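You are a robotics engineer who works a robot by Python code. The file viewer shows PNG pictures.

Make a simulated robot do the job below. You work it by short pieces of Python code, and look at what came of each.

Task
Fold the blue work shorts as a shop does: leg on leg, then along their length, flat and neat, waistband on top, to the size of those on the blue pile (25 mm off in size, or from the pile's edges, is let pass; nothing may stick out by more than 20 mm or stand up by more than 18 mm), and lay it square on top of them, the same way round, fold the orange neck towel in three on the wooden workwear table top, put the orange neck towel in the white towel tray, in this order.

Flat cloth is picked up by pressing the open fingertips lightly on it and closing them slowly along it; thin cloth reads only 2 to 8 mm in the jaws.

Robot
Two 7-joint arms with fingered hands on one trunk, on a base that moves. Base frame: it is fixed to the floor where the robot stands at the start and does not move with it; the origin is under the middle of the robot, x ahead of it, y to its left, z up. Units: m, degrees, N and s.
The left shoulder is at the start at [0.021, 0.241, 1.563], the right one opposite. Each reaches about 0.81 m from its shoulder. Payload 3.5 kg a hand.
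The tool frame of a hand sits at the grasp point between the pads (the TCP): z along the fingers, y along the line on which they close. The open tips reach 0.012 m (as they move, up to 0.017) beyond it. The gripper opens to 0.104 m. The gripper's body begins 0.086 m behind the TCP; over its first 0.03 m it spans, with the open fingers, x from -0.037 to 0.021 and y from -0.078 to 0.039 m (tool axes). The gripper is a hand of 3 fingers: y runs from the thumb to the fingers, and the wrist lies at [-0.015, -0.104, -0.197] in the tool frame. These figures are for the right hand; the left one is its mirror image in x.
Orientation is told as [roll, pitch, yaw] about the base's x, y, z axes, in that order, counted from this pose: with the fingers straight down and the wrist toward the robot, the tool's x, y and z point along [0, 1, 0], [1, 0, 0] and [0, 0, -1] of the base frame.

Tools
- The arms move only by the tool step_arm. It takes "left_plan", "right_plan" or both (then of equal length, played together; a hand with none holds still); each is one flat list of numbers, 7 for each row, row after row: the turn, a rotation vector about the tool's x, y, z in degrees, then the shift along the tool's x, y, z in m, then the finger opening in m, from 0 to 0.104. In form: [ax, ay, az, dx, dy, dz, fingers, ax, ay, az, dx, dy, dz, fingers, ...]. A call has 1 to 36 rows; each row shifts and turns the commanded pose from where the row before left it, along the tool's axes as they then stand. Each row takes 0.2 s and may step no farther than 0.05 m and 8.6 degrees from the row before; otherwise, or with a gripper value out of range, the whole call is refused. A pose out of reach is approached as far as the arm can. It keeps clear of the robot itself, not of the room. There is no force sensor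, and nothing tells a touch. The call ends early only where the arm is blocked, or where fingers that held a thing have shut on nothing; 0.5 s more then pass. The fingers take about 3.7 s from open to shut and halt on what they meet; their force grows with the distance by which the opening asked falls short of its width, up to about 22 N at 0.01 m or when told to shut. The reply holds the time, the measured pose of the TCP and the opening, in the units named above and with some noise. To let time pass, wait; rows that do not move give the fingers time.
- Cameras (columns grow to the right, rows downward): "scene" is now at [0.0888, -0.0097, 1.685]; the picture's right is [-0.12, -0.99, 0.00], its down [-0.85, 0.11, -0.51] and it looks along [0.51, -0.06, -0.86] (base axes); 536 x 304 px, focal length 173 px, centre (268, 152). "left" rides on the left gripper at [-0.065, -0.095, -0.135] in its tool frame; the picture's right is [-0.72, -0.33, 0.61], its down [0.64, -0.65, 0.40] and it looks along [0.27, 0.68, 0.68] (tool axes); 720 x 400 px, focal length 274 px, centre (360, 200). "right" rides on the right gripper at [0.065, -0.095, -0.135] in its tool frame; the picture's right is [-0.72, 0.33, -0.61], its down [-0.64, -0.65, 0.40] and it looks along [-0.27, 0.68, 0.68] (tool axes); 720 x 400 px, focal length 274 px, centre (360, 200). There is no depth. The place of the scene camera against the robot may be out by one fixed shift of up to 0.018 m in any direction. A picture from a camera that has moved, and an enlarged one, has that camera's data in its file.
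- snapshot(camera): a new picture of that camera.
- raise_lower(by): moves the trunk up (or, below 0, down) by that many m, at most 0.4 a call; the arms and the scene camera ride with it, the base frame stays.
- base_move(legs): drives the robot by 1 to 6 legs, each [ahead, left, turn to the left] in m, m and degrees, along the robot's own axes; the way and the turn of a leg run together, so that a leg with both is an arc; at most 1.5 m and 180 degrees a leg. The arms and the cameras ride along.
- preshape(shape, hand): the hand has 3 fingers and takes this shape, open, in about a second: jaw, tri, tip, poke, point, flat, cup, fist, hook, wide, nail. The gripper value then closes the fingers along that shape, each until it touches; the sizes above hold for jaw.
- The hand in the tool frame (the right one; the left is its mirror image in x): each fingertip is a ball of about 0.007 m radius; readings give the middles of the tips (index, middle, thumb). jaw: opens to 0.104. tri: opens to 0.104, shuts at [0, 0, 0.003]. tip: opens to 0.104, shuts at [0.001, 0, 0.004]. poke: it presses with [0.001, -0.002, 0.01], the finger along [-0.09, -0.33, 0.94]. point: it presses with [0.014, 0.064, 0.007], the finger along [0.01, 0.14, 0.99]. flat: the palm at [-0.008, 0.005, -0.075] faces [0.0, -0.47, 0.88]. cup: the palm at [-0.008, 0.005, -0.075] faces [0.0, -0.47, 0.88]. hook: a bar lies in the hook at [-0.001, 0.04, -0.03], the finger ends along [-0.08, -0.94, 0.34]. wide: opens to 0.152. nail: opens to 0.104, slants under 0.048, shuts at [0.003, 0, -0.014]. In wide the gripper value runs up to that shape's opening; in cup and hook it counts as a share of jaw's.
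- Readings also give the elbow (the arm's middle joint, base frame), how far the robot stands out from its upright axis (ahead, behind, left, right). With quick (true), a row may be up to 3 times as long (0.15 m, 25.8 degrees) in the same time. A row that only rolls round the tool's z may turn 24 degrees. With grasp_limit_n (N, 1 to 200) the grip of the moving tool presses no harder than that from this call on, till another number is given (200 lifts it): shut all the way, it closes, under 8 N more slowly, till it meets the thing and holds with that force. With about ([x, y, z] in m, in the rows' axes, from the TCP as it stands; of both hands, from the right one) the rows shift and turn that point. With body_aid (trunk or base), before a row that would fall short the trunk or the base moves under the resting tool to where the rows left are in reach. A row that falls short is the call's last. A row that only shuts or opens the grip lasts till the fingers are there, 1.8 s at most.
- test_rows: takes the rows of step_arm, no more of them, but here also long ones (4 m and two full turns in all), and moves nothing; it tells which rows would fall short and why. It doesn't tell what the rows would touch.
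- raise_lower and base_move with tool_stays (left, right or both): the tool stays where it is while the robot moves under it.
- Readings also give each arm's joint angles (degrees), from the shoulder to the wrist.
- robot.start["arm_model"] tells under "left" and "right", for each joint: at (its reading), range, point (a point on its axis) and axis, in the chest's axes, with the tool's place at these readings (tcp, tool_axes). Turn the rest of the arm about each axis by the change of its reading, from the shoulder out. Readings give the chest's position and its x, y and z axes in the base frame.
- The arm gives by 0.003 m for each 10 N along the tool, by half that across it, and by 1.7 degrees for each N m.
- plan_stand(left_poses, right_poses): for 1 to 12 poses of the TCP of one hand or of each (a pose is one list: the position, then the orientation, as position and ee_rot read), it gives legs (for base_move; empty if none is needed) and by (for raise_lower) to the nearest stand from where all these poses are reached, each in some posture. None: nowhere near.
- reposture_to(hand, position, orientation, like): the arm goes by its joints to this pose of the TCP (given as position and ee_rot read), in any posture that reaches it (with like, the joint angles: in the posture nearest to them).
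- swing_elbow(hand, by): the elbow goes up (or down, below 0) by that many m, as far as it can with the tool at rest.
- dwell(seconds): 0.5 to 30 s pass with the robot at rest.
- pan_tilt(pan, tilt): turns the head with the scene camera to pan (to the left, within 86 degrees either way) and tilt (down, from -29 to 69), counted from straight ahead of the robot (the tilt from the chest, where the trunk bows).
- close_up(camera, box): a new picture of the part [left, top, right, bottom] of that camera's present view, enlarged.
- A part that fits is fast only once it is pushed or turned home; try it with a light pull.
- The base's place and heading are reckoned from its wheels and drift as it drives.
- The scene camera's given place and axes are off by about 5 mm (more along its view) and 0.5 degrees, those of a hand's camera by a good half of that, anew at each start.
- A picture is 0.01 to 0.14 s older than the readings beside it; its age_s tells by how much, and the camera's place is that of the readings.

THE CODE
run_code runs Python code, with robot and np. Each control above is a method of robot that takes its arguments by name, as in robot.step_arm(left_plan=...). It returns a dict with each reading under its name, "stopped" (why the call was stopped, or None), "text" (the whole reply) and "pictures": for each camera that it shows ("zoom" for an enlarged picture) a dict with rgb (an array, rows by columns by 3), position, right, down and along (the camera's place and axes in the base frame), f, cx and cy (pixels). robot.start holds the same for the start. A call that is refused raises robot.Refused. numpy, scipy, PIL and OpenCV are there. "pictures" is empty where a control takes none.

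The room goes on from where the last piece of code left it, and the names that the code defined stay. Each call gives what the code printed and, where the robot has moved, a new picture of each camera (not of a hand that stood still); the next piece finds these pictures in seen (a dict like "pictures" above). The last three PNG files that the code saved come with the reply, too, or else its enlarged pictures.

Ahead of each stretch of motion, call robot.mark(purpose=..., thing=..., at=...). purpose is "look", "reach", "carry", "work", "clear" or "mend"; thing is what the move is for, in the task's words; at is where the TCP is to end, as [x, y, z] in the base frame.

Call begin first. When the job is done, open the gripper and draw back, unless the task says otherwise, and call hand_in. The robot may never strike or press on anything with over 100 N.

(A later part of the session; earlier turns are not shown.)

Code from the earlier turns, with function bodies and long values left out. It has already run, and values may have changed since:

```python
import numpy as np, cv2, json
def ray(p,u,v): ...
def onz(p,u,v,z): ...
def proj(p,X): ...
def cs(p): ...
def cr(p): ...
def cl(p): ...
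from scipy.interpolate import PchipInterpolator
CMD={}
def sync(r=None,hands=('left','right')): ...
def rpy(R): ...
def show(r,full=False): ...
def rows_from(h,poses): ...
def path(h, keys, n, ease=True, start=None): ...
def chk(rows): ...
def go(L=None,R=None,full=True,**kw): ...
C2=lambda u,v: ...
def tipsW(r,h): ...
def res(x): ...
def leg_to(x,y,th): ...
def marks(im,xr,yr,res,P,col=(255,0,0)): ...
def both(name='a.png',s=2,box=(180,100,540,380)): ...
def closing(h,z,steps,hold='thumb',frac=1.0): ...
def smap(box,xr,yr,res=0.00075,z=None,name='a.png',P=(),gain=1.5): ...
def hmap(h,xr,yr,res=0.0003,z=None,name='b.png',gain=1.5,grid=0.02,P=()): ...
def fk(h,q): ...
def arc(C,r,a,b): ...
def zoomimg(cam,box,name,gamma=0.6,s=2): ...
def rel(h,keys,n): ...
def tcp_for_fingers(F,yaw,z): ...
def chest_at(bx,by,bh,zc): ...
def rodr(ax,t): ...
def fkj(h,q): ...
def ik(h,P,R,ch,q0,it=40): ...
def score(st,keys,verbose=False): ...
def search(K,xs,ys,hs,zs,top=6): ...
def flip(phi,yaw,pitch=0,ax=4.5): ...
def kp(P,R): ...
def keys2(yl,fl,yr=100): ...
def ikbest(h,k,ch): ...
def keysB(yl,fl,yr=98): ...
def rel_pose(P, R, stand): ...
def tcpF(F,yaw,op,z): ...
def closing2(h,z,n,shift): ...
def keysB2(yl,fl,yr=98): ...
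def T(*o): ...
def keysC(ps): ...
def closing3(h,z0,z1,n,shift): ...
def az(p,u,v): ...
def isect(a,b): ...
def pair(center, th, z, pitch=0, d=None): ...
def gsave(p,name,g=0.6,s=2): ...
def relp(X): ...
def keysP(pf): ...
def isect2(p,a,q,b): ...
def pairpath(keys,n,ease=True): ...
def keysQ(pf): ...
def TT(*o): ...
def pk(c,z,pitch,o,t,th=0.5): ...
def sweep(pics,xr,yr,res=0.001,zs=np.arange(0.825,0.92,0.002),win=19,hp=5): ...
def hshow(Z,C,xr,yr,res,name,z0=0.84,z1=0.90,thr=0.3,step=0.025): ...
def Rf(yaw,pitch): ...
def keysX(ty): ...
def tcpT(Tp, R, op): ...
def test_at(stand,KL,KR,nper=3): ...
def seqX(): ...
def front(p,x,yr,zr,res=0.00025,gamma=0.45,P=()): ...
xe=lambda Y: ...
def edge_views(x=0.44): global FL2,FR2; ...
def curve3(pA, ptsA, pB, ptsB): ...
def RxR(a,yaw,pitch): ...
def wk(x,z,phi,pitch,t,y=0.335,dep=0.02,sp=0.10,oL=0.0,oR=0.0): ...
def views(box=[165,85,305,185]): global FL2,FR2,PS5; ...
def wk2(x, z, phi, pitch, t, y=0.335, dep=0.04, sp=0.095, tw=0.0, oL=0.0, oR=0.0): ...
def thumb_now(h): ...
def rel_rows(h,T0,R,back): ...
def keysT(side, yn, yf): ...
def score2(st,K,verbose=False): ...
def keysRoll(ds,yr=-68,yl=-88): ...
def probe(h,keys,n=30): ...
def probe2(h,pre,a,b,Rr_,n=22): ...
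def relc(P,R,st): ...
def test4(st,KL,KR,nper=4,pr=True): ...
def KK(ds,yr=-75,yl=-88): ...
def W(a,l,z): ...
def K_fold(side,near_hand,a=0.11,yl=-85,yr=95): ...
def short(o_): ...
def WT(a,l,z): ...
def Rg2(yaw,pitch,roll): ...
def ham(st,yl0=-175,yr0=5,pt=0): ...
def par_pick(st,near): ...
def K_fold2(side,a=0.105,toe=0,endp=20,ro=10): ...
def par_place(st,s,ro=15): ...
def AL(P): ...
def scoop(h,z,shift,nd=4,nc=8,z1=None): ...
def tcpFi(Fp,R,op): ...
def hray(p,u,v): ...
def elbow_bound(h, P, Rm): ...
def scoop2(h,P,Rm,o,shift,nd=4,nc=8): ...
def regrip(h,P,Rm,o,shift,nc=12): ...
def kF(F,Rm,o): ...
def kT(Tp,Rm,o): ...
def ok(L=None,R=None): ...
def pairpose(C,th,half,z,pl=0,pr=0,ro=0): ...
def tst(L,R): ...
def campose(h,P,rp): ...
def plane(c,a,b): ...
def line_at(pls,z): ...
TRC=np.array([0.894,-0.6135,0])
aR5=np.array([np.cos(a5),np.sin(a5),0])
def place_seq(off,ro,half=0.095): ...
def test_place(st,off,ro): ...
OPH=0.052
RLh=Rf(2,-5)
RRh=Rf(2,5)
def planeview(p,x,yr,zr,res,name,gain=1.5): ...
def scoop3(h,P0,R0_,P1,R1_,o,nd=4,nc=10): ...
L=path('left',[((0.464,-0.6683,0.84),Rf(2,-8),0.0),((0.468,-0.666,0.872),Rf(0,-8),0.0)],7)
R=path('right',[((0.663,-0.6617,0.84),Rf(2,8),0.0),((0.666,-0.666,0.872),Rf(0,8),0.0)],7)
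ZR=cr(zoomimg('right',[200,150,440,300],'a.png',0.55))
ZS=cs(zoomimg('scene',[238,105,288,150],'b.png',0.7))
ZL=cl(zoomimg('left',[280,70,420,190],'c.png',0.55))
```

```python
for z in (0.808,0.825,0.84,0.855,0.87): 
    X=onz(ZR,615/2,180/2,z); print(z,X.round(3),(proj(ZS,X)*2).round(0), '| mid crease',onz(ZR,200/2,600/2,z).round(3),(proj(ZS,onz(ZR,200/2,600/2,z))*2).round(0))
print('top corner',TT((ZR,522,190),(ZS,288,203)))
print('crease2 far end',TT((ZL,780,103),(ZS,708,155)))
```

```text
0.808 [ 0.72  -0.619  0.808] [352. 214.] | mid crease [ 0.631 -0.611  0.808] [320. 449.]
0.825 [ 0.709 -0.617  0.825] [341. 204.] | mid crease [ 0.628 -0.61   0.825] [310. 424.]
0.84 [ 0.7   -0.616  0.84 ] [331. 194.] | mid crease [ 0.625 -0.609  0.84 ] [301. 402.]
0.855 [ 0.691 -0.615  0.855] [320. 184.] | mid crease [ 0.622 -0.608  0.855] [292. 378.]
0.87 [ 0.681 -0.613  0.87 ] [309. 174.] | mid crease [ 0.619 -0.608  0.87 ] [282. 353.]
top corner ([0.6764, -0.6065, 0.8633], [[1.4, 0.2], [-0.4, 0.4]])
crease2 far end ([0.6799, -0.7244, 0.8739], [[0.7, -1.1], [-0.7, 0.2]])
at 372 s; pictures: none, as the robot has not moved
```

```python
def pairrows(keys,n,ease=True):
    # keys: (cx,cy,z,heading,half,roll,pitch, time)
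    K_=np.array(keys,float); ts=np.cumsum(K_[:,7]); ts=(ts-ts[0])/(ts[-1]-ts[0]); s=np.arange(1,n+1)/n
    if ease: s=0.45*s+0.55*(0.5-0.5*np.cos(np.pi*s))
    V=PchipInterpolator(ts,K_[:,:7])(np.clip(s,0,1)); L_=[];R_=[]
    for cx,cy,z,th,hf,ro,pt in V:
        (pl,rl),(pr,rr)=pairpose((cx,cy),th,hf,z,-pt,pt,ro); L_.append((pl,rl,0.0)); R_.append((pr,rr,0.0))
    return L_,R_
k0=(0.567,-0.666,0.872,0,0.099,0,8,0)
k1=(0.60,-0.664,0.915,-22,0.092,0,8,1); k2=(0.665,-0.662,0.945,-60,0.089,4,8,1.3); k3=(0.705,-0.665,0.95,-84.5,0.088,8,8,1)
L,R=pairrows([k0,k1,k2,k3],22)
print(chk(rows_from('left',L)),chk(rows_from('right',R)))
if ok(L,R):
    r=go(L,R)
    zoomimg('scene',[195,50,335,170],'c.png',0.8)
```

```text
(22, np.float64(6.13), np.float64(0.0194)) (22, np.float64(6.13), np.float64(0.0101))
every row is in reach
left fingertips at the last pose, as now bent (base frame): [[0.688, -0.585, 0.944], [0.709, -0.586, 0.948], [0.696, -0.565, 0.944]]
right fingertips at the last pose, as now bent (base frame): [[0.723, -0.756, 0.947], [0.704, -0.759, 0.944], [0.712, -0.742, 0.949]]
t 376.6 stopped None
  left [0.6962, -0.5769, 0.9488] [7.9, -8.2, -85.6] open 0.0013 elbow [0.411, -0.355, 1.16] q [73.2, 14.2, -69.2, 47.2, 104.9, -61.1, -75.4]
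     tips [[-0.0077, 0.0084, 0.0049], [0.0108, 0.0058, 0.0026], [-0.0057, -0.0119, 0.0027]] cmd [ 0.6966 -0.5774  0.95  ]
  right [0.7141, -0.7532, 0.95] [8.1, 7.6, -83.4] open 0.0008 elbow [0.481, -0.882, 1.226] q [89.5, 5.7, -104.3, 54.1, 69.8, -92.9, 143.3]
     tips [[0.0071, 0.0047, 0.0043], [-0.0111, 0.0074, 0.0042], [-0.0051, -0.0106, 0.0022]] cmd [ 0.7134 -0.7526  0.95  ]
  base [0.1086, -0.6738, 5.5] out [0.66, 0.24, 0.36, 0.32] chest [0.1388, -0.6712, 1.2632] [0.9917, 0.0954, -0.0862] travel [-0.358, 0.396]
at 377 s; pictures: scene, right, left, c.png
```

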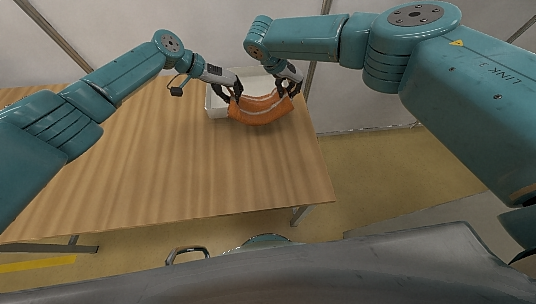

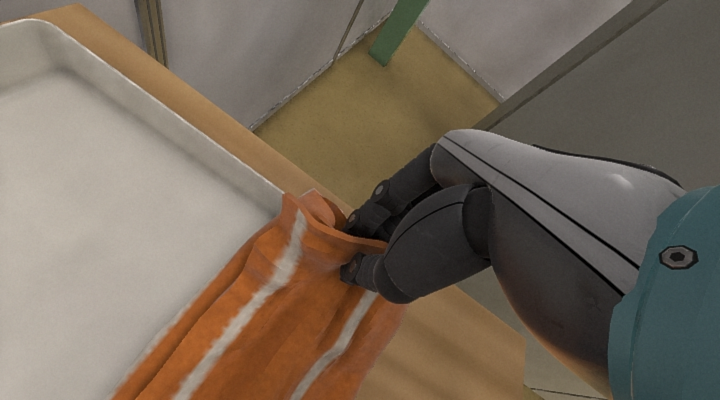

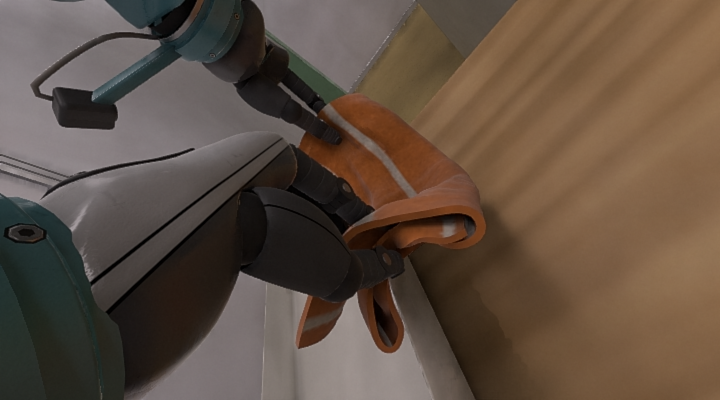

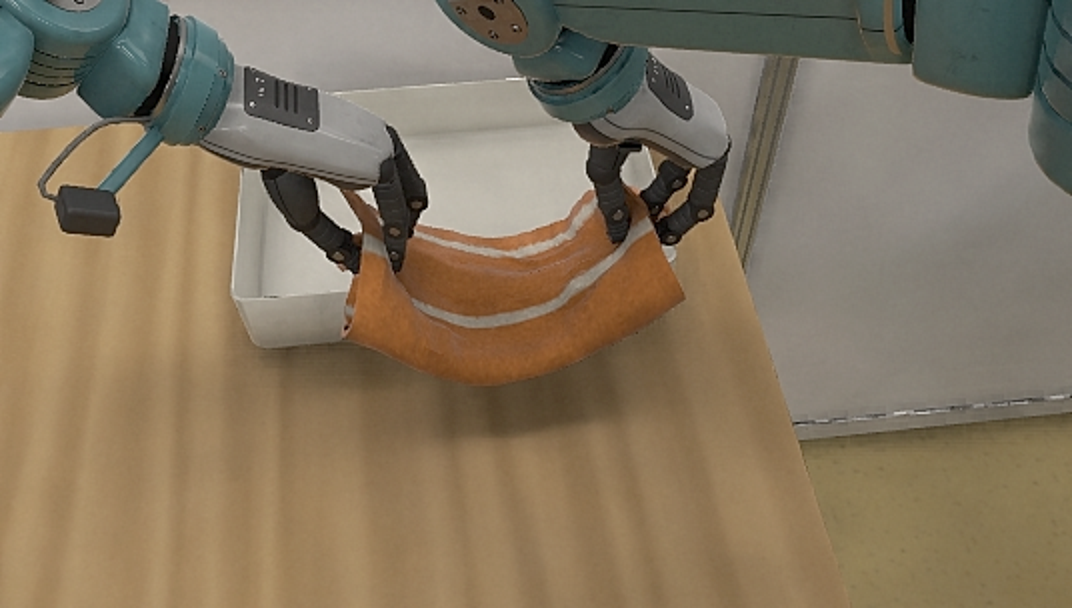

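```python
robot.mark(purpose='carry',thing='orange neck towel',at=[0.875,-0.515,0.825])
r=robot.raise_lower(by=-0.135,tool_stays='both'); show(r); sync(r); print(r['stopped'])
zoomimg('scene',[170,10,370,150],'c.png',0.8)
```

```text
t 379.8 stopped None
  left [0.697, -0.5762, 0.9503] [8.0, -8.1, -85.5] open 0.0012 elbow [0.445, -0.294, 1.08] q [90.5, 25.5, -69.6, 73.5, 104.3, -65.5, -51.7]
  right [0.7137, -0.7531, 0.9512] [8.2, 7.6, -83.4] open 0.0008 elbow [0.521, -0.922, 1.168] q [110.6, 14.1, -98.2, 75.0, 78.5, -108.1, 149.2]
  base [0.1087, -0.6738, 5.5] out [0.65, 0.24, 0.42, 0.35] chest [0.1789, -0.6674, 1.1282] [0.9757, 0.0938, -0.1981] travel [-0.223, 0.531]
None
at 380 s; pictures: scene, c.png
```

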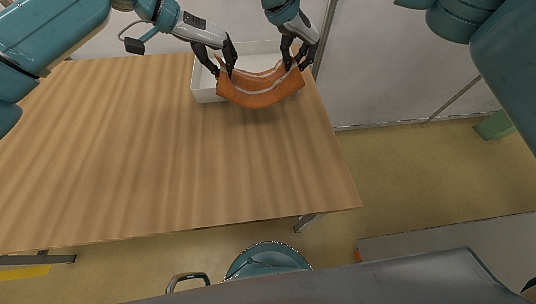

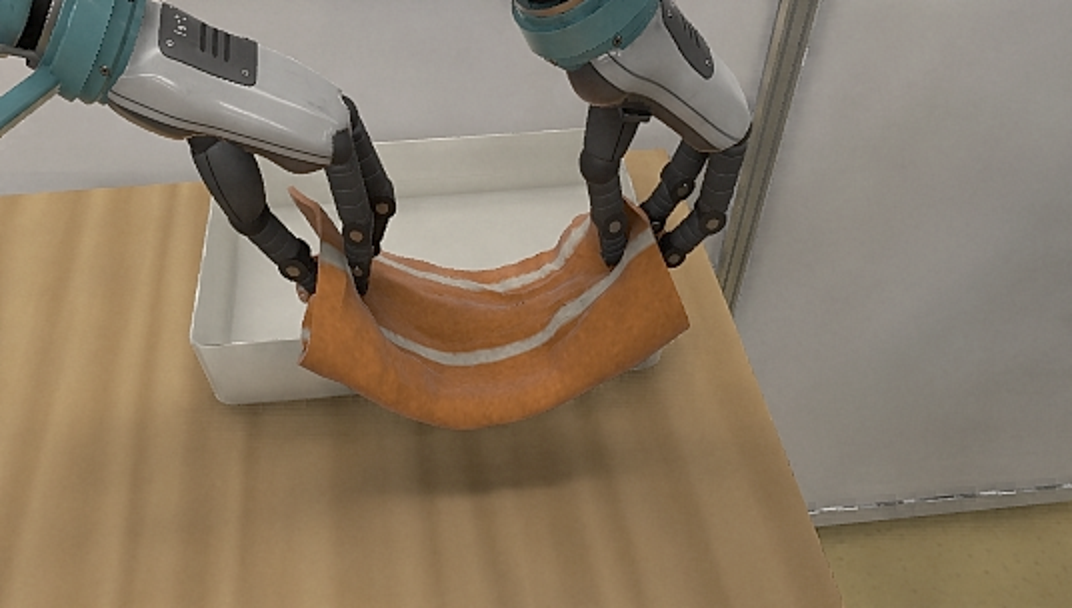

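```python
ZS=cs(robot.close_up(camera='scene',box=[170,10,370,150])['pictures']['zoom'])
for x_ in (0.635,0.65,0.665):
    d=ray(ZS,235,214); t_=(x_-ZS['position'][0])/d[0]; print(x_,(ZS['position']+d*t_).round(3))
print('tray NL rim',onz(ZS,192/2,343/2,0.852).round(3),'NL foot',onz(ZS,219/2,403/2,0.8025).round(3),'NR foot',onz(ZS,660/2,365/2,0.8025).round(3),'far floor',onz(ZS,400/2,193/2,0.806).round(3), 'far rim',onz(ZS,400/2,141/2,0.852).round(3))
pr_=cr(robot.snapshot(camera='right')['pictures']['right']); gsave(pr_,'a.png',0.7)
def test_place2(st,off,ro):
    C=TRC+aR5*off
    sq=[pairpose(C,-85,0.088,0.93,-8,8,ro),pairpose(C,-85,0.09,0.86,-8,8,ro),pairpose(C,-85,0.102,0.822,-8,8,ro),pairpose(C,-85,0.125,0.818,0,0,ro)]
    L=path('left',[rel_pose(s[0][0],s[0][1],st)+(0.0,1) for s in sq],24,False); R=path('right',[rel_pose(s[1][0],s[1][1],st)+(0.0,1) for s in sq],24,False)
    return tst(L,R)
for st in [(0.175,-0.63,5),(0.175,-0.66,5),(0.175,-0.60,5)]:
    for off,ro in ((-0.015,12),(-0.015,18),(0,18),(0,24)): print(st,off,ro,test_place2(st,off,ro))
```

```text
0.635 [ 0.635 -0.651  0.878]
0.65 [ 0.65  -0.65   0.863]
0.665 [ 0.665 -0.649  0.848]
tray NL rim [ 0.755 -0.442  0.852] NL foot [ 0.745 -0.447  0.802] NR foot [ 0.774 -0.801  0.802] far floor [ 1.023 -0.577  0.806] far rim [ 1.027 -0.584  0.852]
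(0.175, -0.63, 5) -0.015 12 ['left (row 5: the arm is stretched; short by 0.012 m and 1.0 degrees; the last pose is in reach with the t', 'right(row 11: the arm is stretched; short by 0.013 m and 0.0 degrees; the last pose is in reach with the ']
(0.175, -0.63, 5) -0.015 18 ['left (row 15: the arm is stretched; short by 0.008 m and 0.0 degrees; another posture of the arm reaches ']
(0.175, -0.63, 5) 0 18 ['left (row 5: the arm is stretched; short by 0.012 m and 1.0 degrees; the last pose is in reach with the t', 'right(row 19: the arm is stretched; short by 0.003 m and 1.0 degrees; the last pose is in reach with the ']
(0.175, -0.63, 5) 0 24 ['left (row 17: the arm is stretched; short by 0.006 m and 0.0 degrees; another posture of the arm reaches ']
(0.175, -0.66, 5) -0.015 12 ['left (row 5: the arm is stretched; short by 0.011 m and 0.0 degrees; the last pose is in reach with the t', 'right(row 5: the arm is stretched; short by 0.015 m and 1.0 degrees; the last pose is in reach with the t']
(0.175, -0.66, 5) -0.015 18 ['left (row 15: the arm is stretched; short by 0.008 m and 0.0 degrees; another posture of the arm reaches ', 'right(row 20: the arm is stretched; short by 0.003 m and 1.0 degrees; the last pose is in reach with the ']
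(0.175, -0.66, 5) 0 18 ['left (row 5: the arm is stretched; short by 0.014 m and 1.0 degrees; the last pose is in reach with the t', 'right(row 5: the arm is stretched; short by 0.014 m and 1.0 degrees; the last pose is in reach with the t']
(0.175, -0.66, 5) 0 24 ['left (row 16: the arm is stretched; short by 0.007 m and 0.0 degrees; another posture of the arm reaches ', 'right(row 22: the arm is stretched; short by 0.004 m and 1.0 degrees; the last pose is in reach with the ']
(0.175, -0.6, 5) -0.015 12 ['left (row 5: the arm is stretched; short by 0.014 m and 1.0 degrees; the last pose is in reach with the t', 'right(row 24: the arm is stretched; short by 0.004 m and 1.0 degrees; the last pose is in reach with the ']
(0.175, -0.6, 5) -0.015 18 ['left (row 13: the arm is stretched; short by 0.008 m and 0.0 degrees; another posture of the arm reaches ']
(0.175, -0.6, 5) 0 18 ['left (row 5: the arm is stretched; short by 0.016 m and 2.0 degrees; the last pose is in reach with the t']
(0.175, -0.6, 5) 0 24 ['left (row 15: the arm is stretched; short by 0.008 m and 0.0 degrees; another posture of the arm reaches ']
at 380 s; pictures: scene, a.png
```

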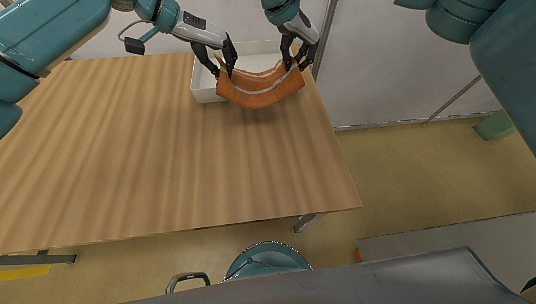

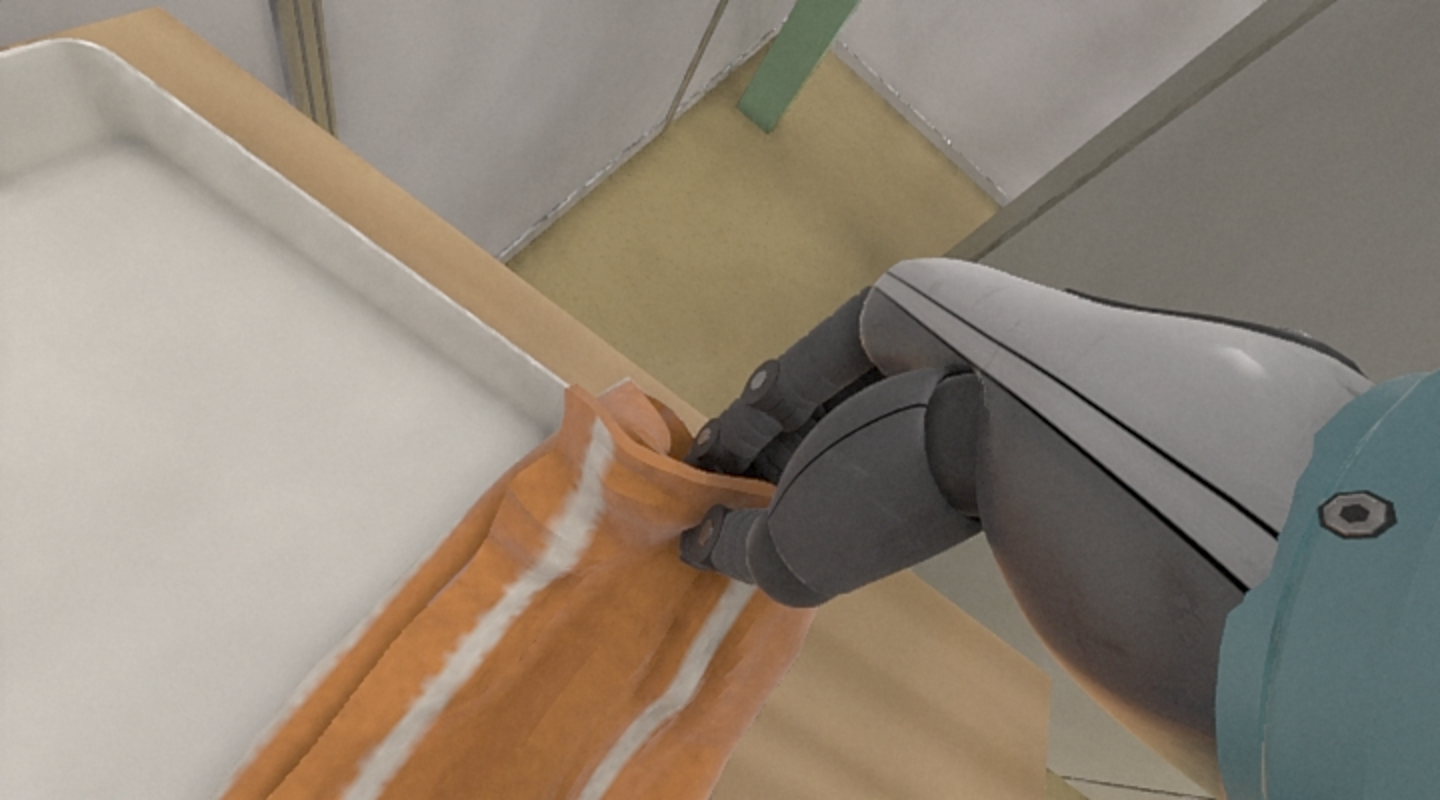

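```python
TRC=np.array([0.892,-0.614,0])
def test_place3(st,off,rol,ror):
    C=TRC+aR5*off
    def pp(hf,z,pl,pr): return pairpose(C,-85,hf,z,pl,pr,rol)[0],pairpose(C,-85,hf,z,pl,pr,ror)[1]
    sq=[pp(0.088,0.94,-8,8),pp(0.09,0.86,-8,8),pp(0.102,0.822,-8,8),pp(0.125,0.818,0,0)]
    L=path('left',[rel_pose(s[0][0],s[0][1],st)+(0.0,1) for s in sq],24,False); R=path('right',[rel_pose(s[1][0],s[1][1],st)+(0.0,1) for s in sq],24,False)
    return [x[:75] for x in tst(L,R)]
for st in [(0.18,-0.62,5),(0.18,-0.62,2),(0.185,-0.62,3)]:
    for off,rol,ror in ((-0.015,20,18),(-0.015,25,18),(-0.015,30,22),(-0.025,20,16),(-0.025,25,20)): print(st,off,rol,ror,test_place3(st,off,rol,ror))
```

```text
(0.18, -0.62, 5) -0.015 20 18 ['every row is in reach']
(0.18, -0.62, 5) -0.015 25 18 ['every row is in reach']
(0.18, -0.62, 5) -0.015 30 22 ['every row is in reach']
(0.18, -0.62, 5) -0.025 20 16 ['every row is in reach']
(0.18, -0.62, 5) -0.025 25 20 ['every row is in reach']
(0.18, -0.62, 2) -0.015 20 18 ['every row is in reach']
(0.18, -0.62, 2) -0.015 25 18 ['every row is in reach']
(0.18, -0.62, 2) -0.015 30 22 ['every row is in reach']
(0.18, -0.62, 2) -0.025 20 16 ['every row is in reach']
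(0.18, -0.62, 2) -0.025 25 20 ['every row is in reach']
(0.185, -0.62, 3) -0.015 20 18 ['every row is in reach']
(0.185, -0.62, 3) -0.015 25 18 ['every row is in reach']
(0.185, -0.62, 3) -0.015 30 22 ['every row is in reach']
(0.185, -0.62, 3) -0.025 20 16 ['every row is in reach']
(0.185, -0.62, 3) -0.025 25 20 ['every row is in reach']
at 380 s; pictures: scene
```

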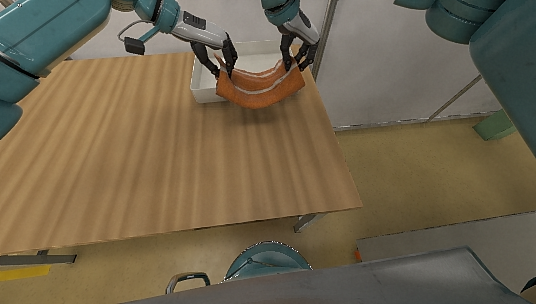

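```python
lg=leg_to(0.179,-0.623,5.0); print(lg)
r=robot.base_move(legs=[lg]); show(r); sync(r); print(r['stopped'])
ZS=cs(zoomimg('scene',[170,10,370,150],'c.png',0.8))
```

```text
[0.07465360551958958, 0.044154466635077404, -0.5]
t 381.7 stopped None
  left [0.7679, -0.5306, 0.9494] [8.0, -8.1, -86.1] open 0.0012 elbow [0.519, -0.246, 1.08] q [90.4, 25.4, -69.6, 73.5, 104.3, -65.5, -51.8]
  right [0.7831, -0.7072, 0.9505] [8.1, 7.6, -83.9] open 0.0008 elbow [0.589, -0.874, 1.167] q [110.5, 14.0, -98.3, 74.9, 78.4, -108.0, 149.2]
  base [0.1762, -0.6231, 5.4] out [0.65, 0.24, 0.42, 0.35] chest [0.2491, -0.6168, 1.1282] [0.9765, 0.0851, -0.1979] travel [-0.222, 0.532]
None
at 382 s; pictures: scene, right, left, c.png
```

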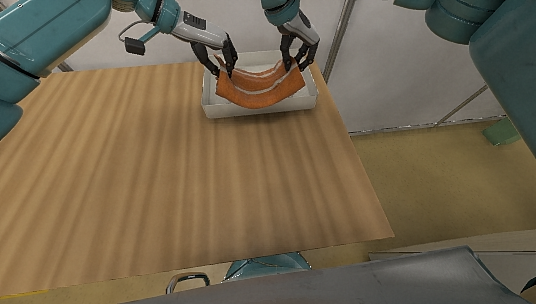

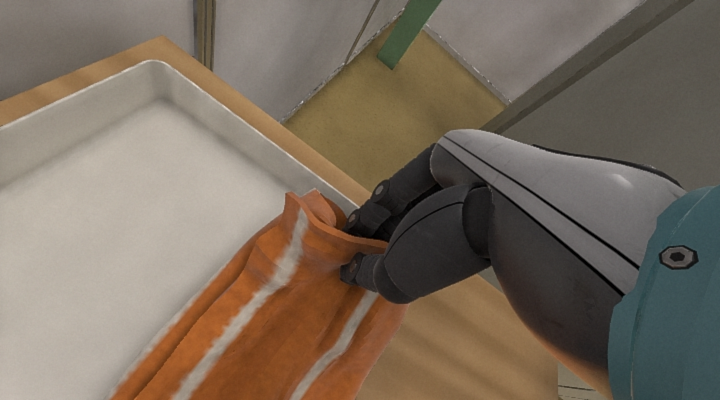

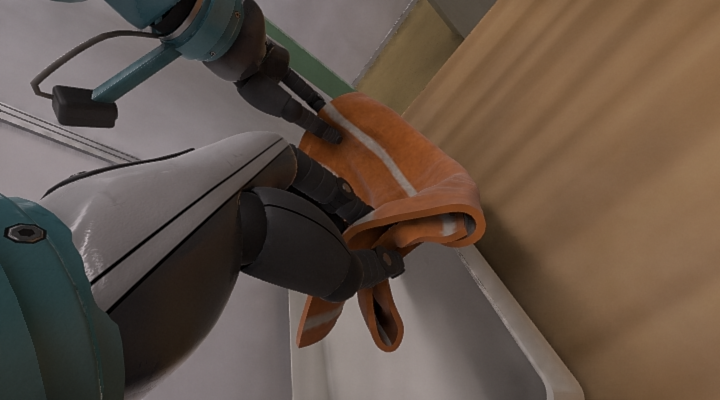

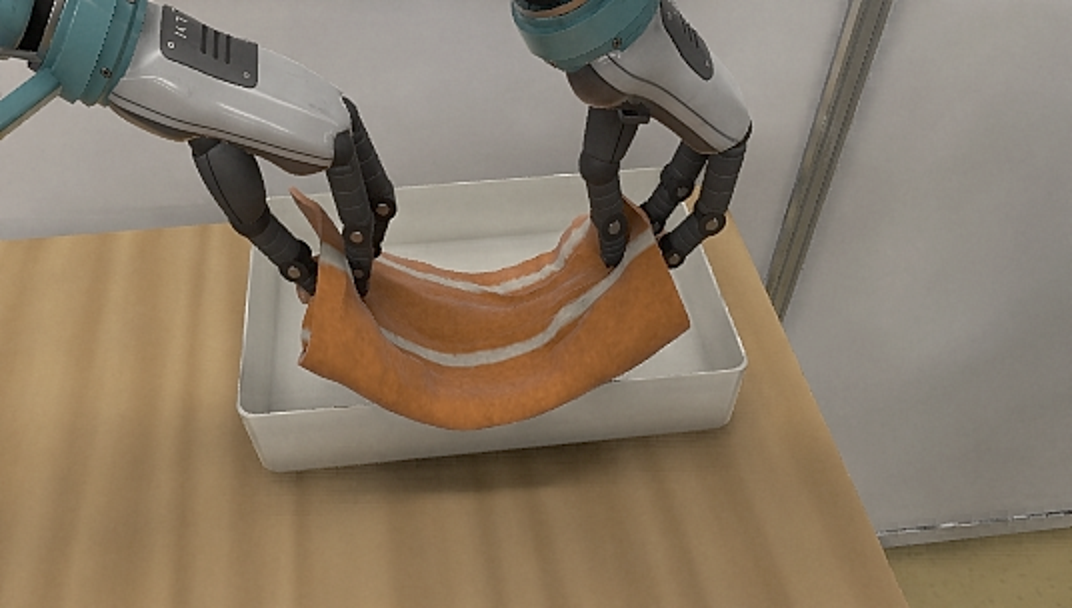

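```python
a5=np.radians(5); e1=np.array([np.cos(a5),np.sin(a5),0]); e2=np.array([-np.sin(a5),np.cos(a5),0])
for nm,pts_ in dict(near=[(300,409),(700,373)],left=[(239,380),(251,255)],right=[(740,345),(705,250)],far=[(450,183),(660,169)]).items():
    for zr_ in (0.852,0.856):
        X=[onz(ZS,u/2,v/2,zr_) for u,v in pts_]; print(nm,zr_,[(x.round(3)[:2].tolist(),round((x-TRC)@e1,3),round((x-TRC)@e2,3)) for x in X])
print('foot near',[round((onz(ZS,u/2,v/2,0.8025)-TRC)@e1,3) for u,v in ((300,469),(700,431))])
pr_=cr(robot.snapshot(camera='right')['pictures']['right']); pl_=cl(robot.snapshot(camera='left')['pictures']['left'])
for nm,p_,u,v,z in (('R right rim',pr_,250,130,0.852),('R far rim',pr_,60,101,0.852),('R floor corner',pr_,158,98,0.806),('R floor right',pr_,260,172,0.806),('R floor far',pr_,40,168,0.806)):
    x=onz(p_,u,v,z); print(nm,round((x-TRC)@e1,3),round((x-TRC)@e2,3))
```

```text
near 0.852 [([0.755, -0.485], np.float64(-0.125), np.float64(0.141)), ([0.777, -0.769], np.float64(-0.128), np.float64(-0.144))]
near 0.856 [([0.751, -0.486], np.float64(-0.129), np.float64(0.14)), ([0.773, -0.767], np.float64(-0.132), np.float64(-0.142))]
left 0.852 [([0.787, -0.438], np.float64(-0.09), np.float64(0.185)), ([0.933, -0.426], np.float64(0.057), np.float64(0.184))]
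left 0.856 [([0.782, -0.44], np.float64(-0.094), np.float64(0.183)), ([0.927, -0.428], np.float64(0.051), np.float64(0.182))]
right 0.852 [([0.805, -0.803], np.float64(-0.103), np.float64(-0.181)), ([0.92, -0.796], np.float64(0.012), np.float64(-0.184))]
right 0.856 [([0.8, -0.801], np.float64(-0.108), np.float64(-0.179)), ([0.914, -0.795], np.float64(0.006), np.float64(-0.182))]
far 0.852 [([1.027, -0.588], np.float64(0.137), np.float64(0.015)), ([1.04, -0.776], np.float64(0.133), np.float64(-0.174))]
far 0.856 [([1.02, -0.588], np.float64(0.13), np.float64(0.015)), ([1.032, -0.774], np.float64(0.126), np.float64(-0.172))]
foot near [np.float64(-0.134), np.float64(-0.137)]
R right rim 0.016 -0.178
R far rim 0.129 -0.092
R floor corner 0.122 -0.172
R floor right -0.011 -0.17
R floor far 0.121 -0.051
at 382 s; pictures: none, as the robot has not moved
```

```python
def CT(off): 
    c=TRC+e1*off; return c[0],c[1]
cx0=(CMD['left'][0]+CMD['right'][0])/2; print(cx0)
keys=[(cx0[0],cx0[1],0.95,-85,0.0885,8,8,0),CT(-0.075)+(0.962,-85,0.0885,13,8,1.0),CT(-0.043)+(0.945,-85,0.089,17,8,0.9),CT(-0.033)+(0.898,-85,0.090,19,8,1.0),CT(-0.016)+(0.863,-85,0.094,20.5,8,1.0),CT(-0.014)+(0.830,-85,0.101,21,7,1.0)]
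L,R=pairrows(keys,24)
print(chk(rows_from('left',L)),chk(rows_from('right',R)))
if ok(L,R):
    r=go(L,R)
    ZS=cs(zoomimg('scene',[190,30,330,130],'c.png',0.8))
```

```text
[ 0.7755  -0.6189   0.94995]
(24, np.float64(1.19), np.float64(0.0144)) (24, np.float64(1.19), np.float64(0.0144))
every row is in reach
left fingertips at the last pose, as now bent (base frame): [[0.864, -0.525, 0.823], [0.881, -0.52, 0.831], [0.864, -0.505, 0.823]]
right fingertips at the last pose, as now bent (base frame): [[0.896, -0.718, 0.828], [0.879, -0.724, 0.821], [0.882, -0.706, 0.827]]
t 386.7 stopped None
  left [0.8696, -0.515, 0.8306] [21.0, -6.7, -87.6] open 0.0012 elbow [0.536, -0.334, 1.037] q [82.3, 7.9, -63.4, 33.5, 100.7, -57.5, -89.9]
     tips [[-0.0077, 0.0084, 0.0049], [0.0108, 0.0058, 0.0026], [-0.0074, -0.0106, 0.0029]] cmd [ 0.8693 -0.5146  0.83  ]
  right [0.8868, -0.7153, 0.8297] [21.1, 6.7, -82.3] open 0.0008 elbow [0.59, -0.825, 1.09] q [96.4, 4.6, -106.0, 47.8, 62.0, -83.6, 145.4]
     tips [[0.0071, 0.0047, 0.0043], [-0.0111, 0.0074, 0.0042], [-0.0051, -0.0106, 0.0022]] cmd [ 0.8869 -0.7158  0.83  ]
  base [0.1765, -0.6229, 5.4] out [0.72, 0.24, 0.33, 0.31] chest [0.2495, -0.6166, 1.1283] [0.9765, 0.085, -0.1979] travel [-0.222, 0.532]
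at 387 s; pictures: scene, right, left, c.png
```

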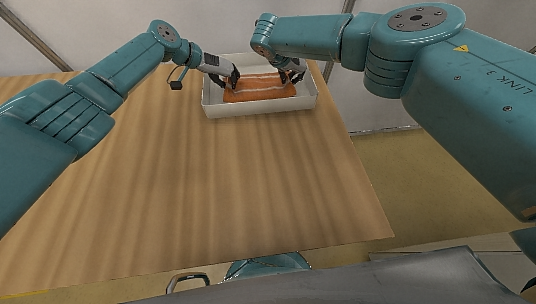

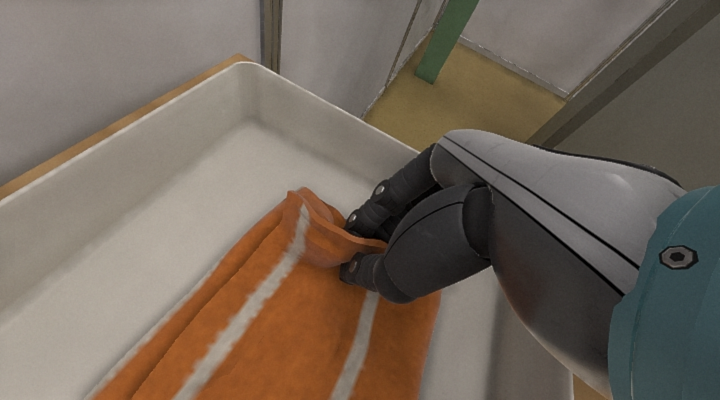

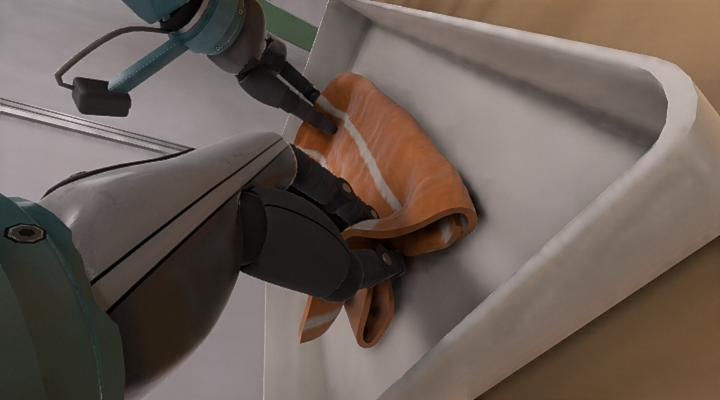

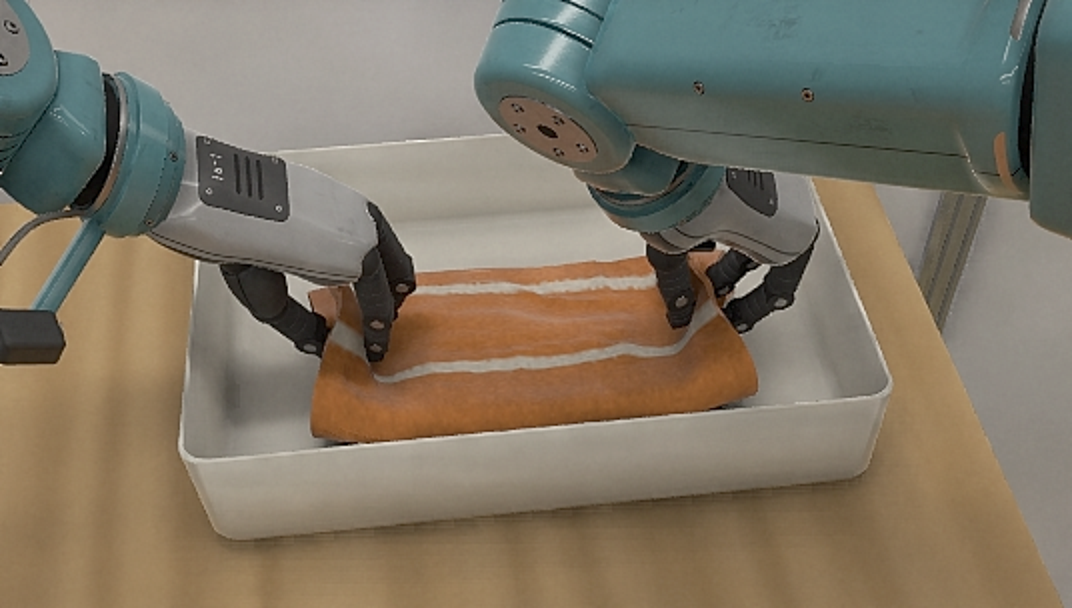

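```python
def pp2(off,hf,z,pt,ro=21,o=0.03,t=1):
    (pl,rl),(pr,rr)=pairpose(CT(off),-85,hf,z,-pt,pt,ro); return (pl,rl,o,t),(pr,rr,o,t)
ks=[pp2(-0.014,0.113,0.836,5,o=0.026,t=5),pp2(-0.015,0.121,0.852,2,o=0.04,t=3),pp2(-0.02,0.122,0.885,0,o=0.04,t=4)]
L=path('left',[k[0] for k in ks],12,False); R=path('right',[k[1] for k in ks],12,False)
if ok(L,R):
    robot.mark(purpose='clear',thing='orange neck towel',at=[round(float(v),3) for v in L[-1][0]])
    r=go(L,R)
    ZS=cs(zoomimg('scene',[190,30,330,130],'c.png',0.8))
```

```text
every row is in reach
left fingertips at the last pose, as now bent (base frame): [[0.857, -0.504, 0.877], [0.873, -0.499, 0.885], [0.855, -0.484, 0.879]]
right fingertips at the last pose, as now bent (base frame): [[0.891, -0.74, 0.884], [0.875, -0.746, 0.877], [0.878, -0.728, 0.881]]
t 389.9 stopped None
  left [0.8616, -0.494, 0.8848] [21.0, 0.1, -85.1] open 0.0382 elbow [0.535, -0.295, 1.068] q [88.9, 15.7, -71.8, 49.7, 96.3, -59.0, -72.0]
     tips [[-0.0053, 0.0279, 0.0041], [0.0106, 0.0269, 0.0034], [0.0002, -0.0274, 0.003]] cmd [ 0.8614 -0.4942  0.885 ]
  right [0.8837, -0.7374, 0.8846] [21.2, 0.2, -85.2] open 0.039 elbow [0.592, -0.83, 1.122] q [102.7, 5.6, -108.2, 51.9, 63.3, -92.3, 146.0]
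     tips [[0.0061, 0.0276, 0.004], [-0.011, 0.0273, 0.0045], [-0.0002, -0.0277, 0.0035]] cmd [ 0.8827 -0.7373  0.885 ]
  base [0.1765, -0.6228, 5.4] out [0.72, 0.24, 0.37, 0.32] chest [0.2498, -0.6165, 1.1281] [0.9764, 0.085, -0.1983] travel [-0.222, 0.532]
at 390 s; pictures: scene, right, left, c.png
```

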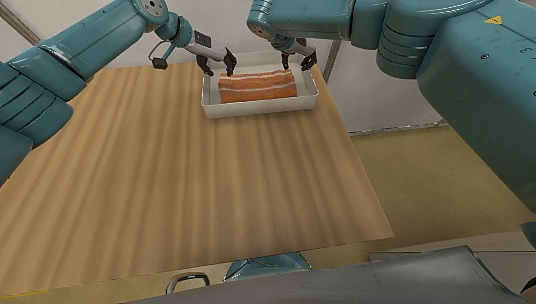

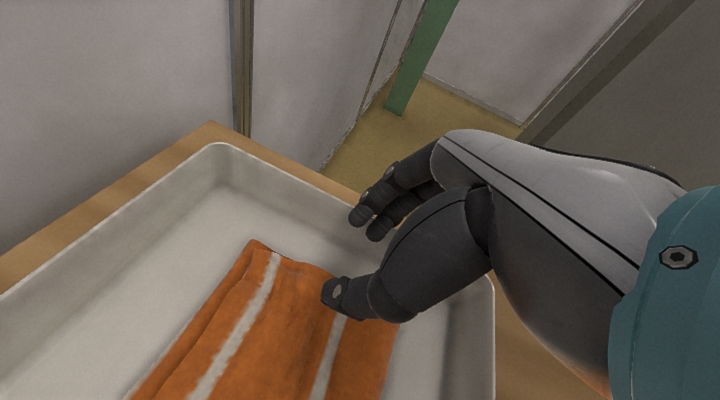

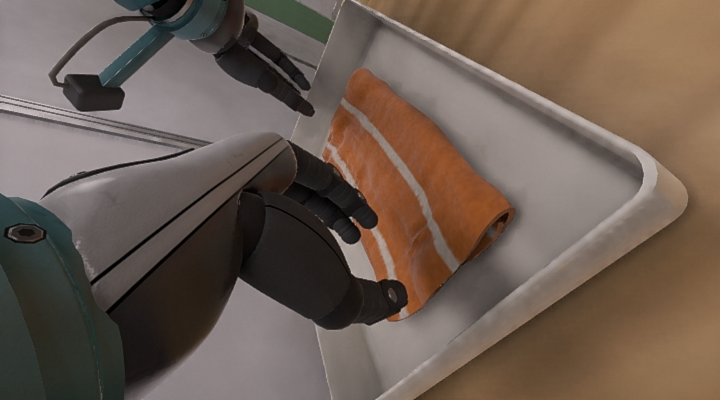

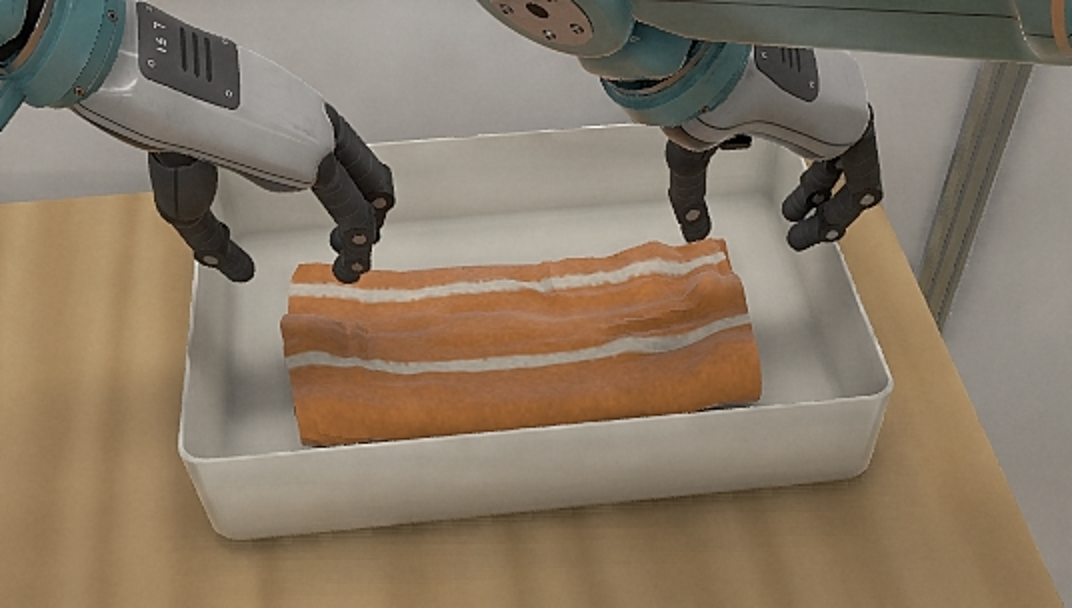

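```python
ZL=cl(zoomimg('left',[300,50,540,340],'a.png',0.6)); ZR=cr(zoomimg('right',[110,220,430,400],'b.png',0.6)); ZS=cs(zoomimg('scene',[212,62,304,110],'c.png',0.75))
```

```text
at 390 s; pictures: a.png, b.png, c.png
```

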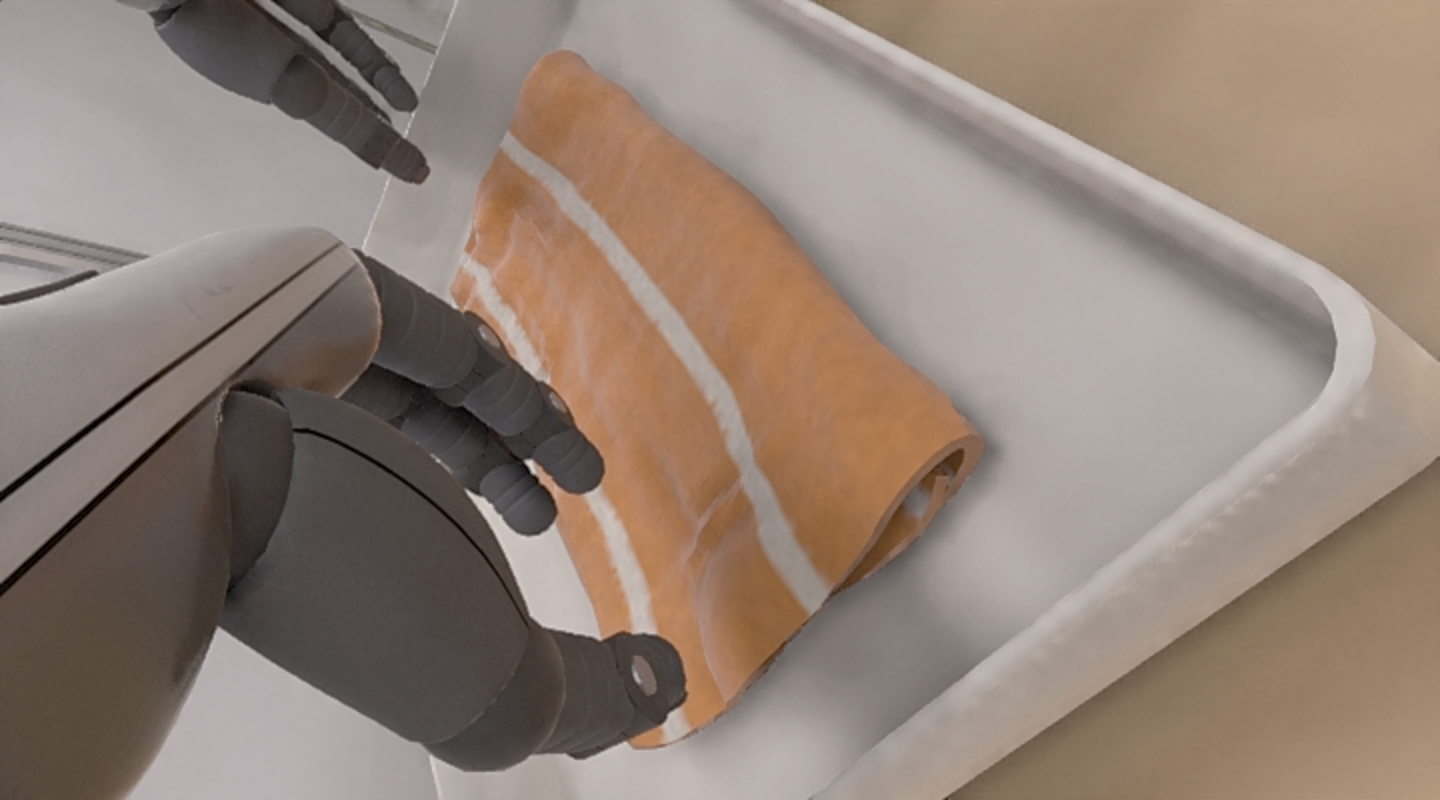

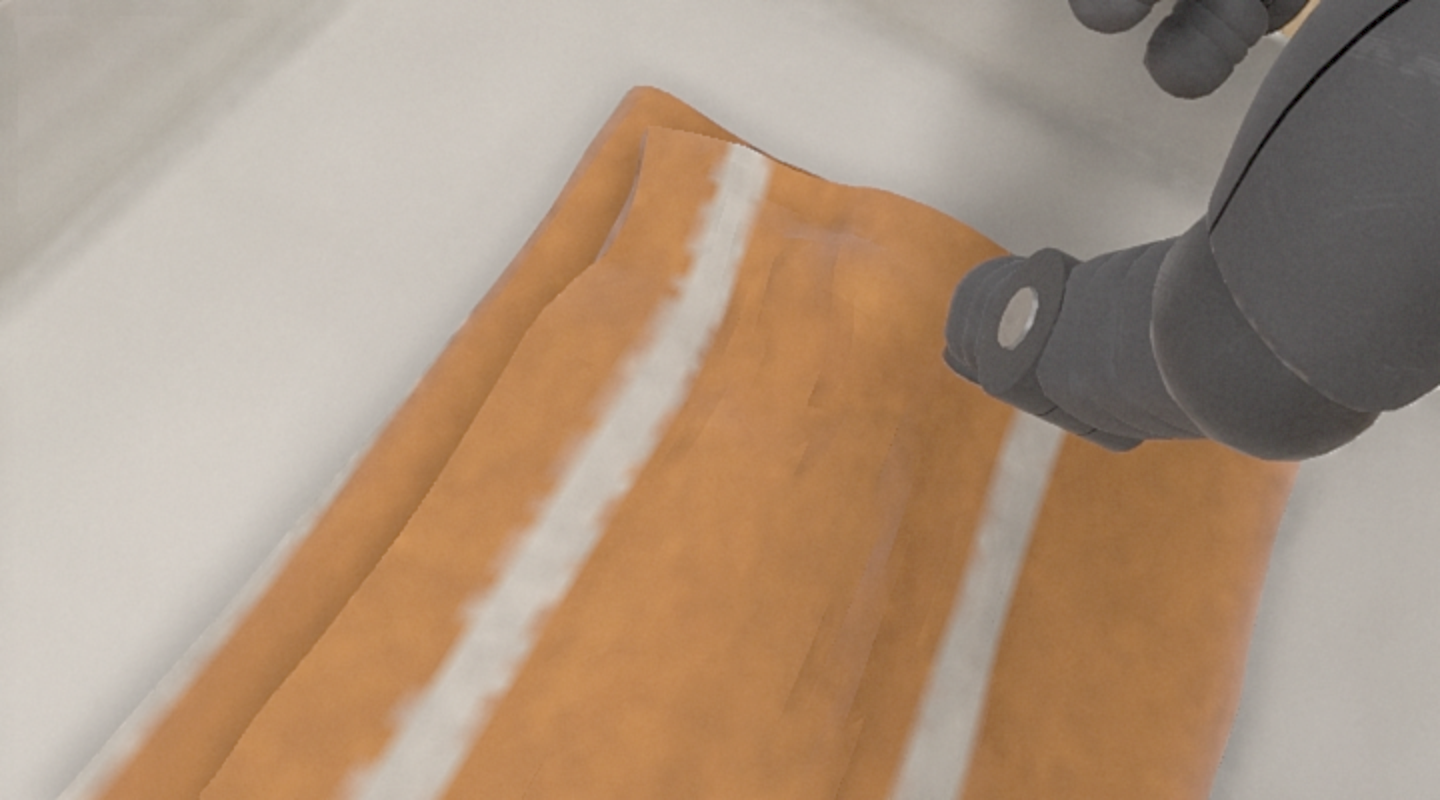

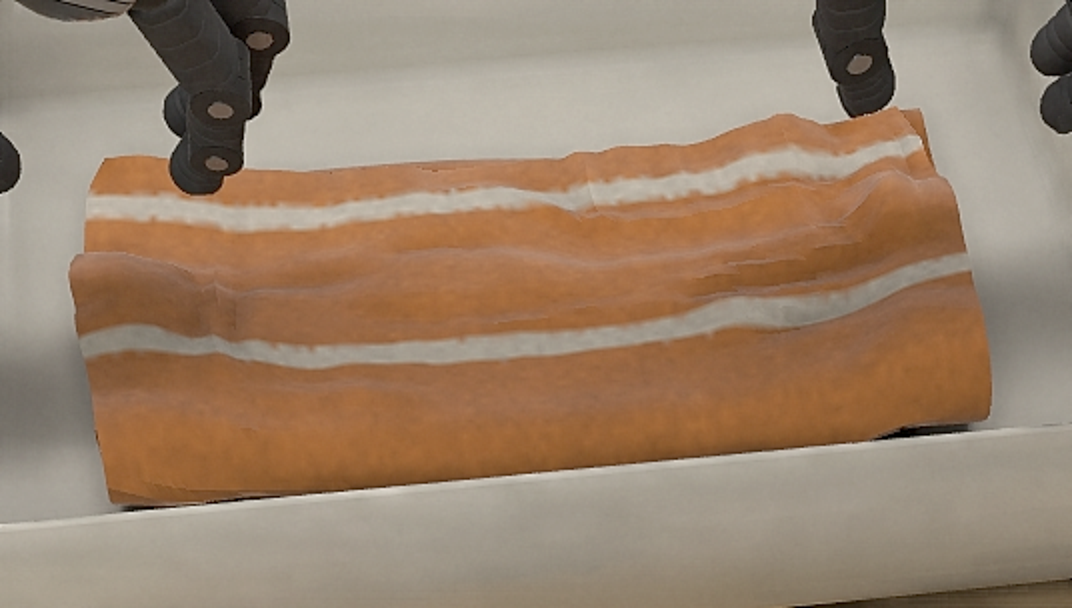

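```python
def rep(nm,*o):
    X,e=T(*o); print(nm,'a %.3f l %.3f z %.3f'%((X-TRC)@e1,(X-TRC)@e2,X[2]),np.round(e,1).tolist())
rep('left near corner',(ZL,982,445),(ZS,108,492))
rep('left stripe6',(ZL,823,603),(ZS,82,346))
rep('left hump',(ZL,735,695),(ZS,75,258))
rep('left stripe7',(ZL,678,738),(ZS,87,208))
rep('left far corner',(ZL,634,745),(ZS,106,158))
rep('left crease mark',(ZL,697,535),(ZS,212,290))
rep('right stripe6',(ZL,504,140),(ZS,968,262))
rep('right stripe7',(ZR,748,150),(ZS,920,143),(ZL,466,262))
rep('right top corner',(ZR,649,128),(ZS,898,109))
rep('right low corner',(ZR,645,88),(ZS,920,110))
rep('right hump',(ZR,900,198),(ZS,938,178))
rep('right edge bump',(ZR,550,305),(ZS,785,115))
rep('right near corner',(ZL,572,52),(ZS,990,385))
```

```text
left near corner a -0.079 l 0.134 z 0.815 [[-4.7, -0.4], [-1.9, 2.7]]
left stripe6 a -0.027 l 0.139 z 0.824 [[-2.8, -0.2], [-0.9, 2.1]]
left hump a 0.012 l 0.141 z 0.825 [[-2.1, 0.0], [-0.5, 1.8]]
left stripe7 a 0.040 l 0.138 z 0.823 [[-0.2, 0.1], [-0.0, 0.1]]
left far corner a 0.056 l 0.131 z 0.827 [[-1.8, 0.3], [-0.1, 1.8]]
left crease mark a -0.007 l 0.099 z 0.825 [[0.5, 0.0], [0.1, -0.6]]
right stripe6 a -0.033 l -0.127 z 0.831 [[0.1, -0.0], [0.1, -0.3]]
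right stripe7 a 0.034 l -0.126 z 0.824 [[-2.1, -1.3], [-0.8, 1.6], [-0.6, -0.7]]
right top corner a 0.049 l -0.121 z 0.826 [[1.3, -2.6], [-1.4, 0.7]]
right low corner a 0.056 l -0.130 z 0.821 [[1.2, -2.4], [-1.4, 0.7]]
right hump a 0.004 l -0.125 z 0.834 [[-0.4, 0.8], [0.4, -0.3]]
right edge bump a 0.043 l -0.084 z 0.832 [[-0.9, 1.4], [0.7, -0.3]]
right near corner a -0.080 l -0.124 z 0.822 [[-2.8, 0.4], [-1.2, 4.5]]
at 390 s; pictures: none, as the robot has not moved
```

```python
def WTr(a,l,z): return TRC+e1*a+e2*l+[0,0,z]
o_=0.032
RLp=Rg2(-85,-4,24); RRp=Rg2(-85,-3,21)
PLp=WTr(0.002,0.098,0.8255); PRp=WTr(0.0,-0.094,0.8255)
L=path('left',[(PLp+[0,0,0.02],RLp,o_,1.5),(PLp,RLp,o_,1)],10); R=path('right',[(PRp+[0,0,0.02],RRp,o_,1.5),(PRp,RRp,o_,1)],10)
L+=[L[-1]]*2; R+=[R[-1]]*2
L+=path('left',[(WTr(-0.003,0.102,0.85),RLp,o_,1),(WTr(-0.02,0.122,0.89),Rg2(-85,0,21),0.04,1.3)],8,start=L[-1]); R+=path('right',[(WTr(-0.004,-0.098,0.85),RRp,o_,1),(WTr(-0.02,-0.118,0.89),Rg2(-85,0,21),0.04,1.3)],8,start=R[-1])
print([(tcp+Rm@np.array(t_)).round(4) for tcp,Rm in ((PLp,RLp),) for t_ in ([-0.006,0.023,0.004],[0.011,0.023,0.004],[0,-0.024,0.003])],[(tcp+Rm@np.array(t_)).round(4) for tcp,Rm in ((PRp,RRp),) for t_ in ([0.006,0.023,0.004],[-0.011,0.023,0.004],[0,-0.024,0.003])])
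OKK=ok(L,R)
```

```text
[array([ 0.883 , -0.5397,  0.8209]), array([ 0.8985, -0.5384,  0.8278]), array([ 0.8853, -0.4924,  0.8212])] [array([ 0.9088, -0.7302,  0.825 ]), array([ 0.893 , -0.7315,  0.819 ]), array([ 0.8996, -0.6838,  0.8215])]
right hand would fall short: row 6, 9 (row 6: the arm is stretched; short by 0.007 m and 0.0 degrees; another posture of the arm reaches the last pose; with body_aid the robot looks for a place from which the rows are in reach)
left fingertips at the last pose, as now bent (base frame): [[0.86, -0.522, 0.883], [0.875, -0.52, 0.89], [0.86, -0.466, 0.886]]
right fingertips at the last pose, as now bent (base frame): [[0.892, -0.759, 0.888], [0.876, -0.761, 0.882], [0.881, -0.705, 0.887]]
at 390 s; pictures: scene
```

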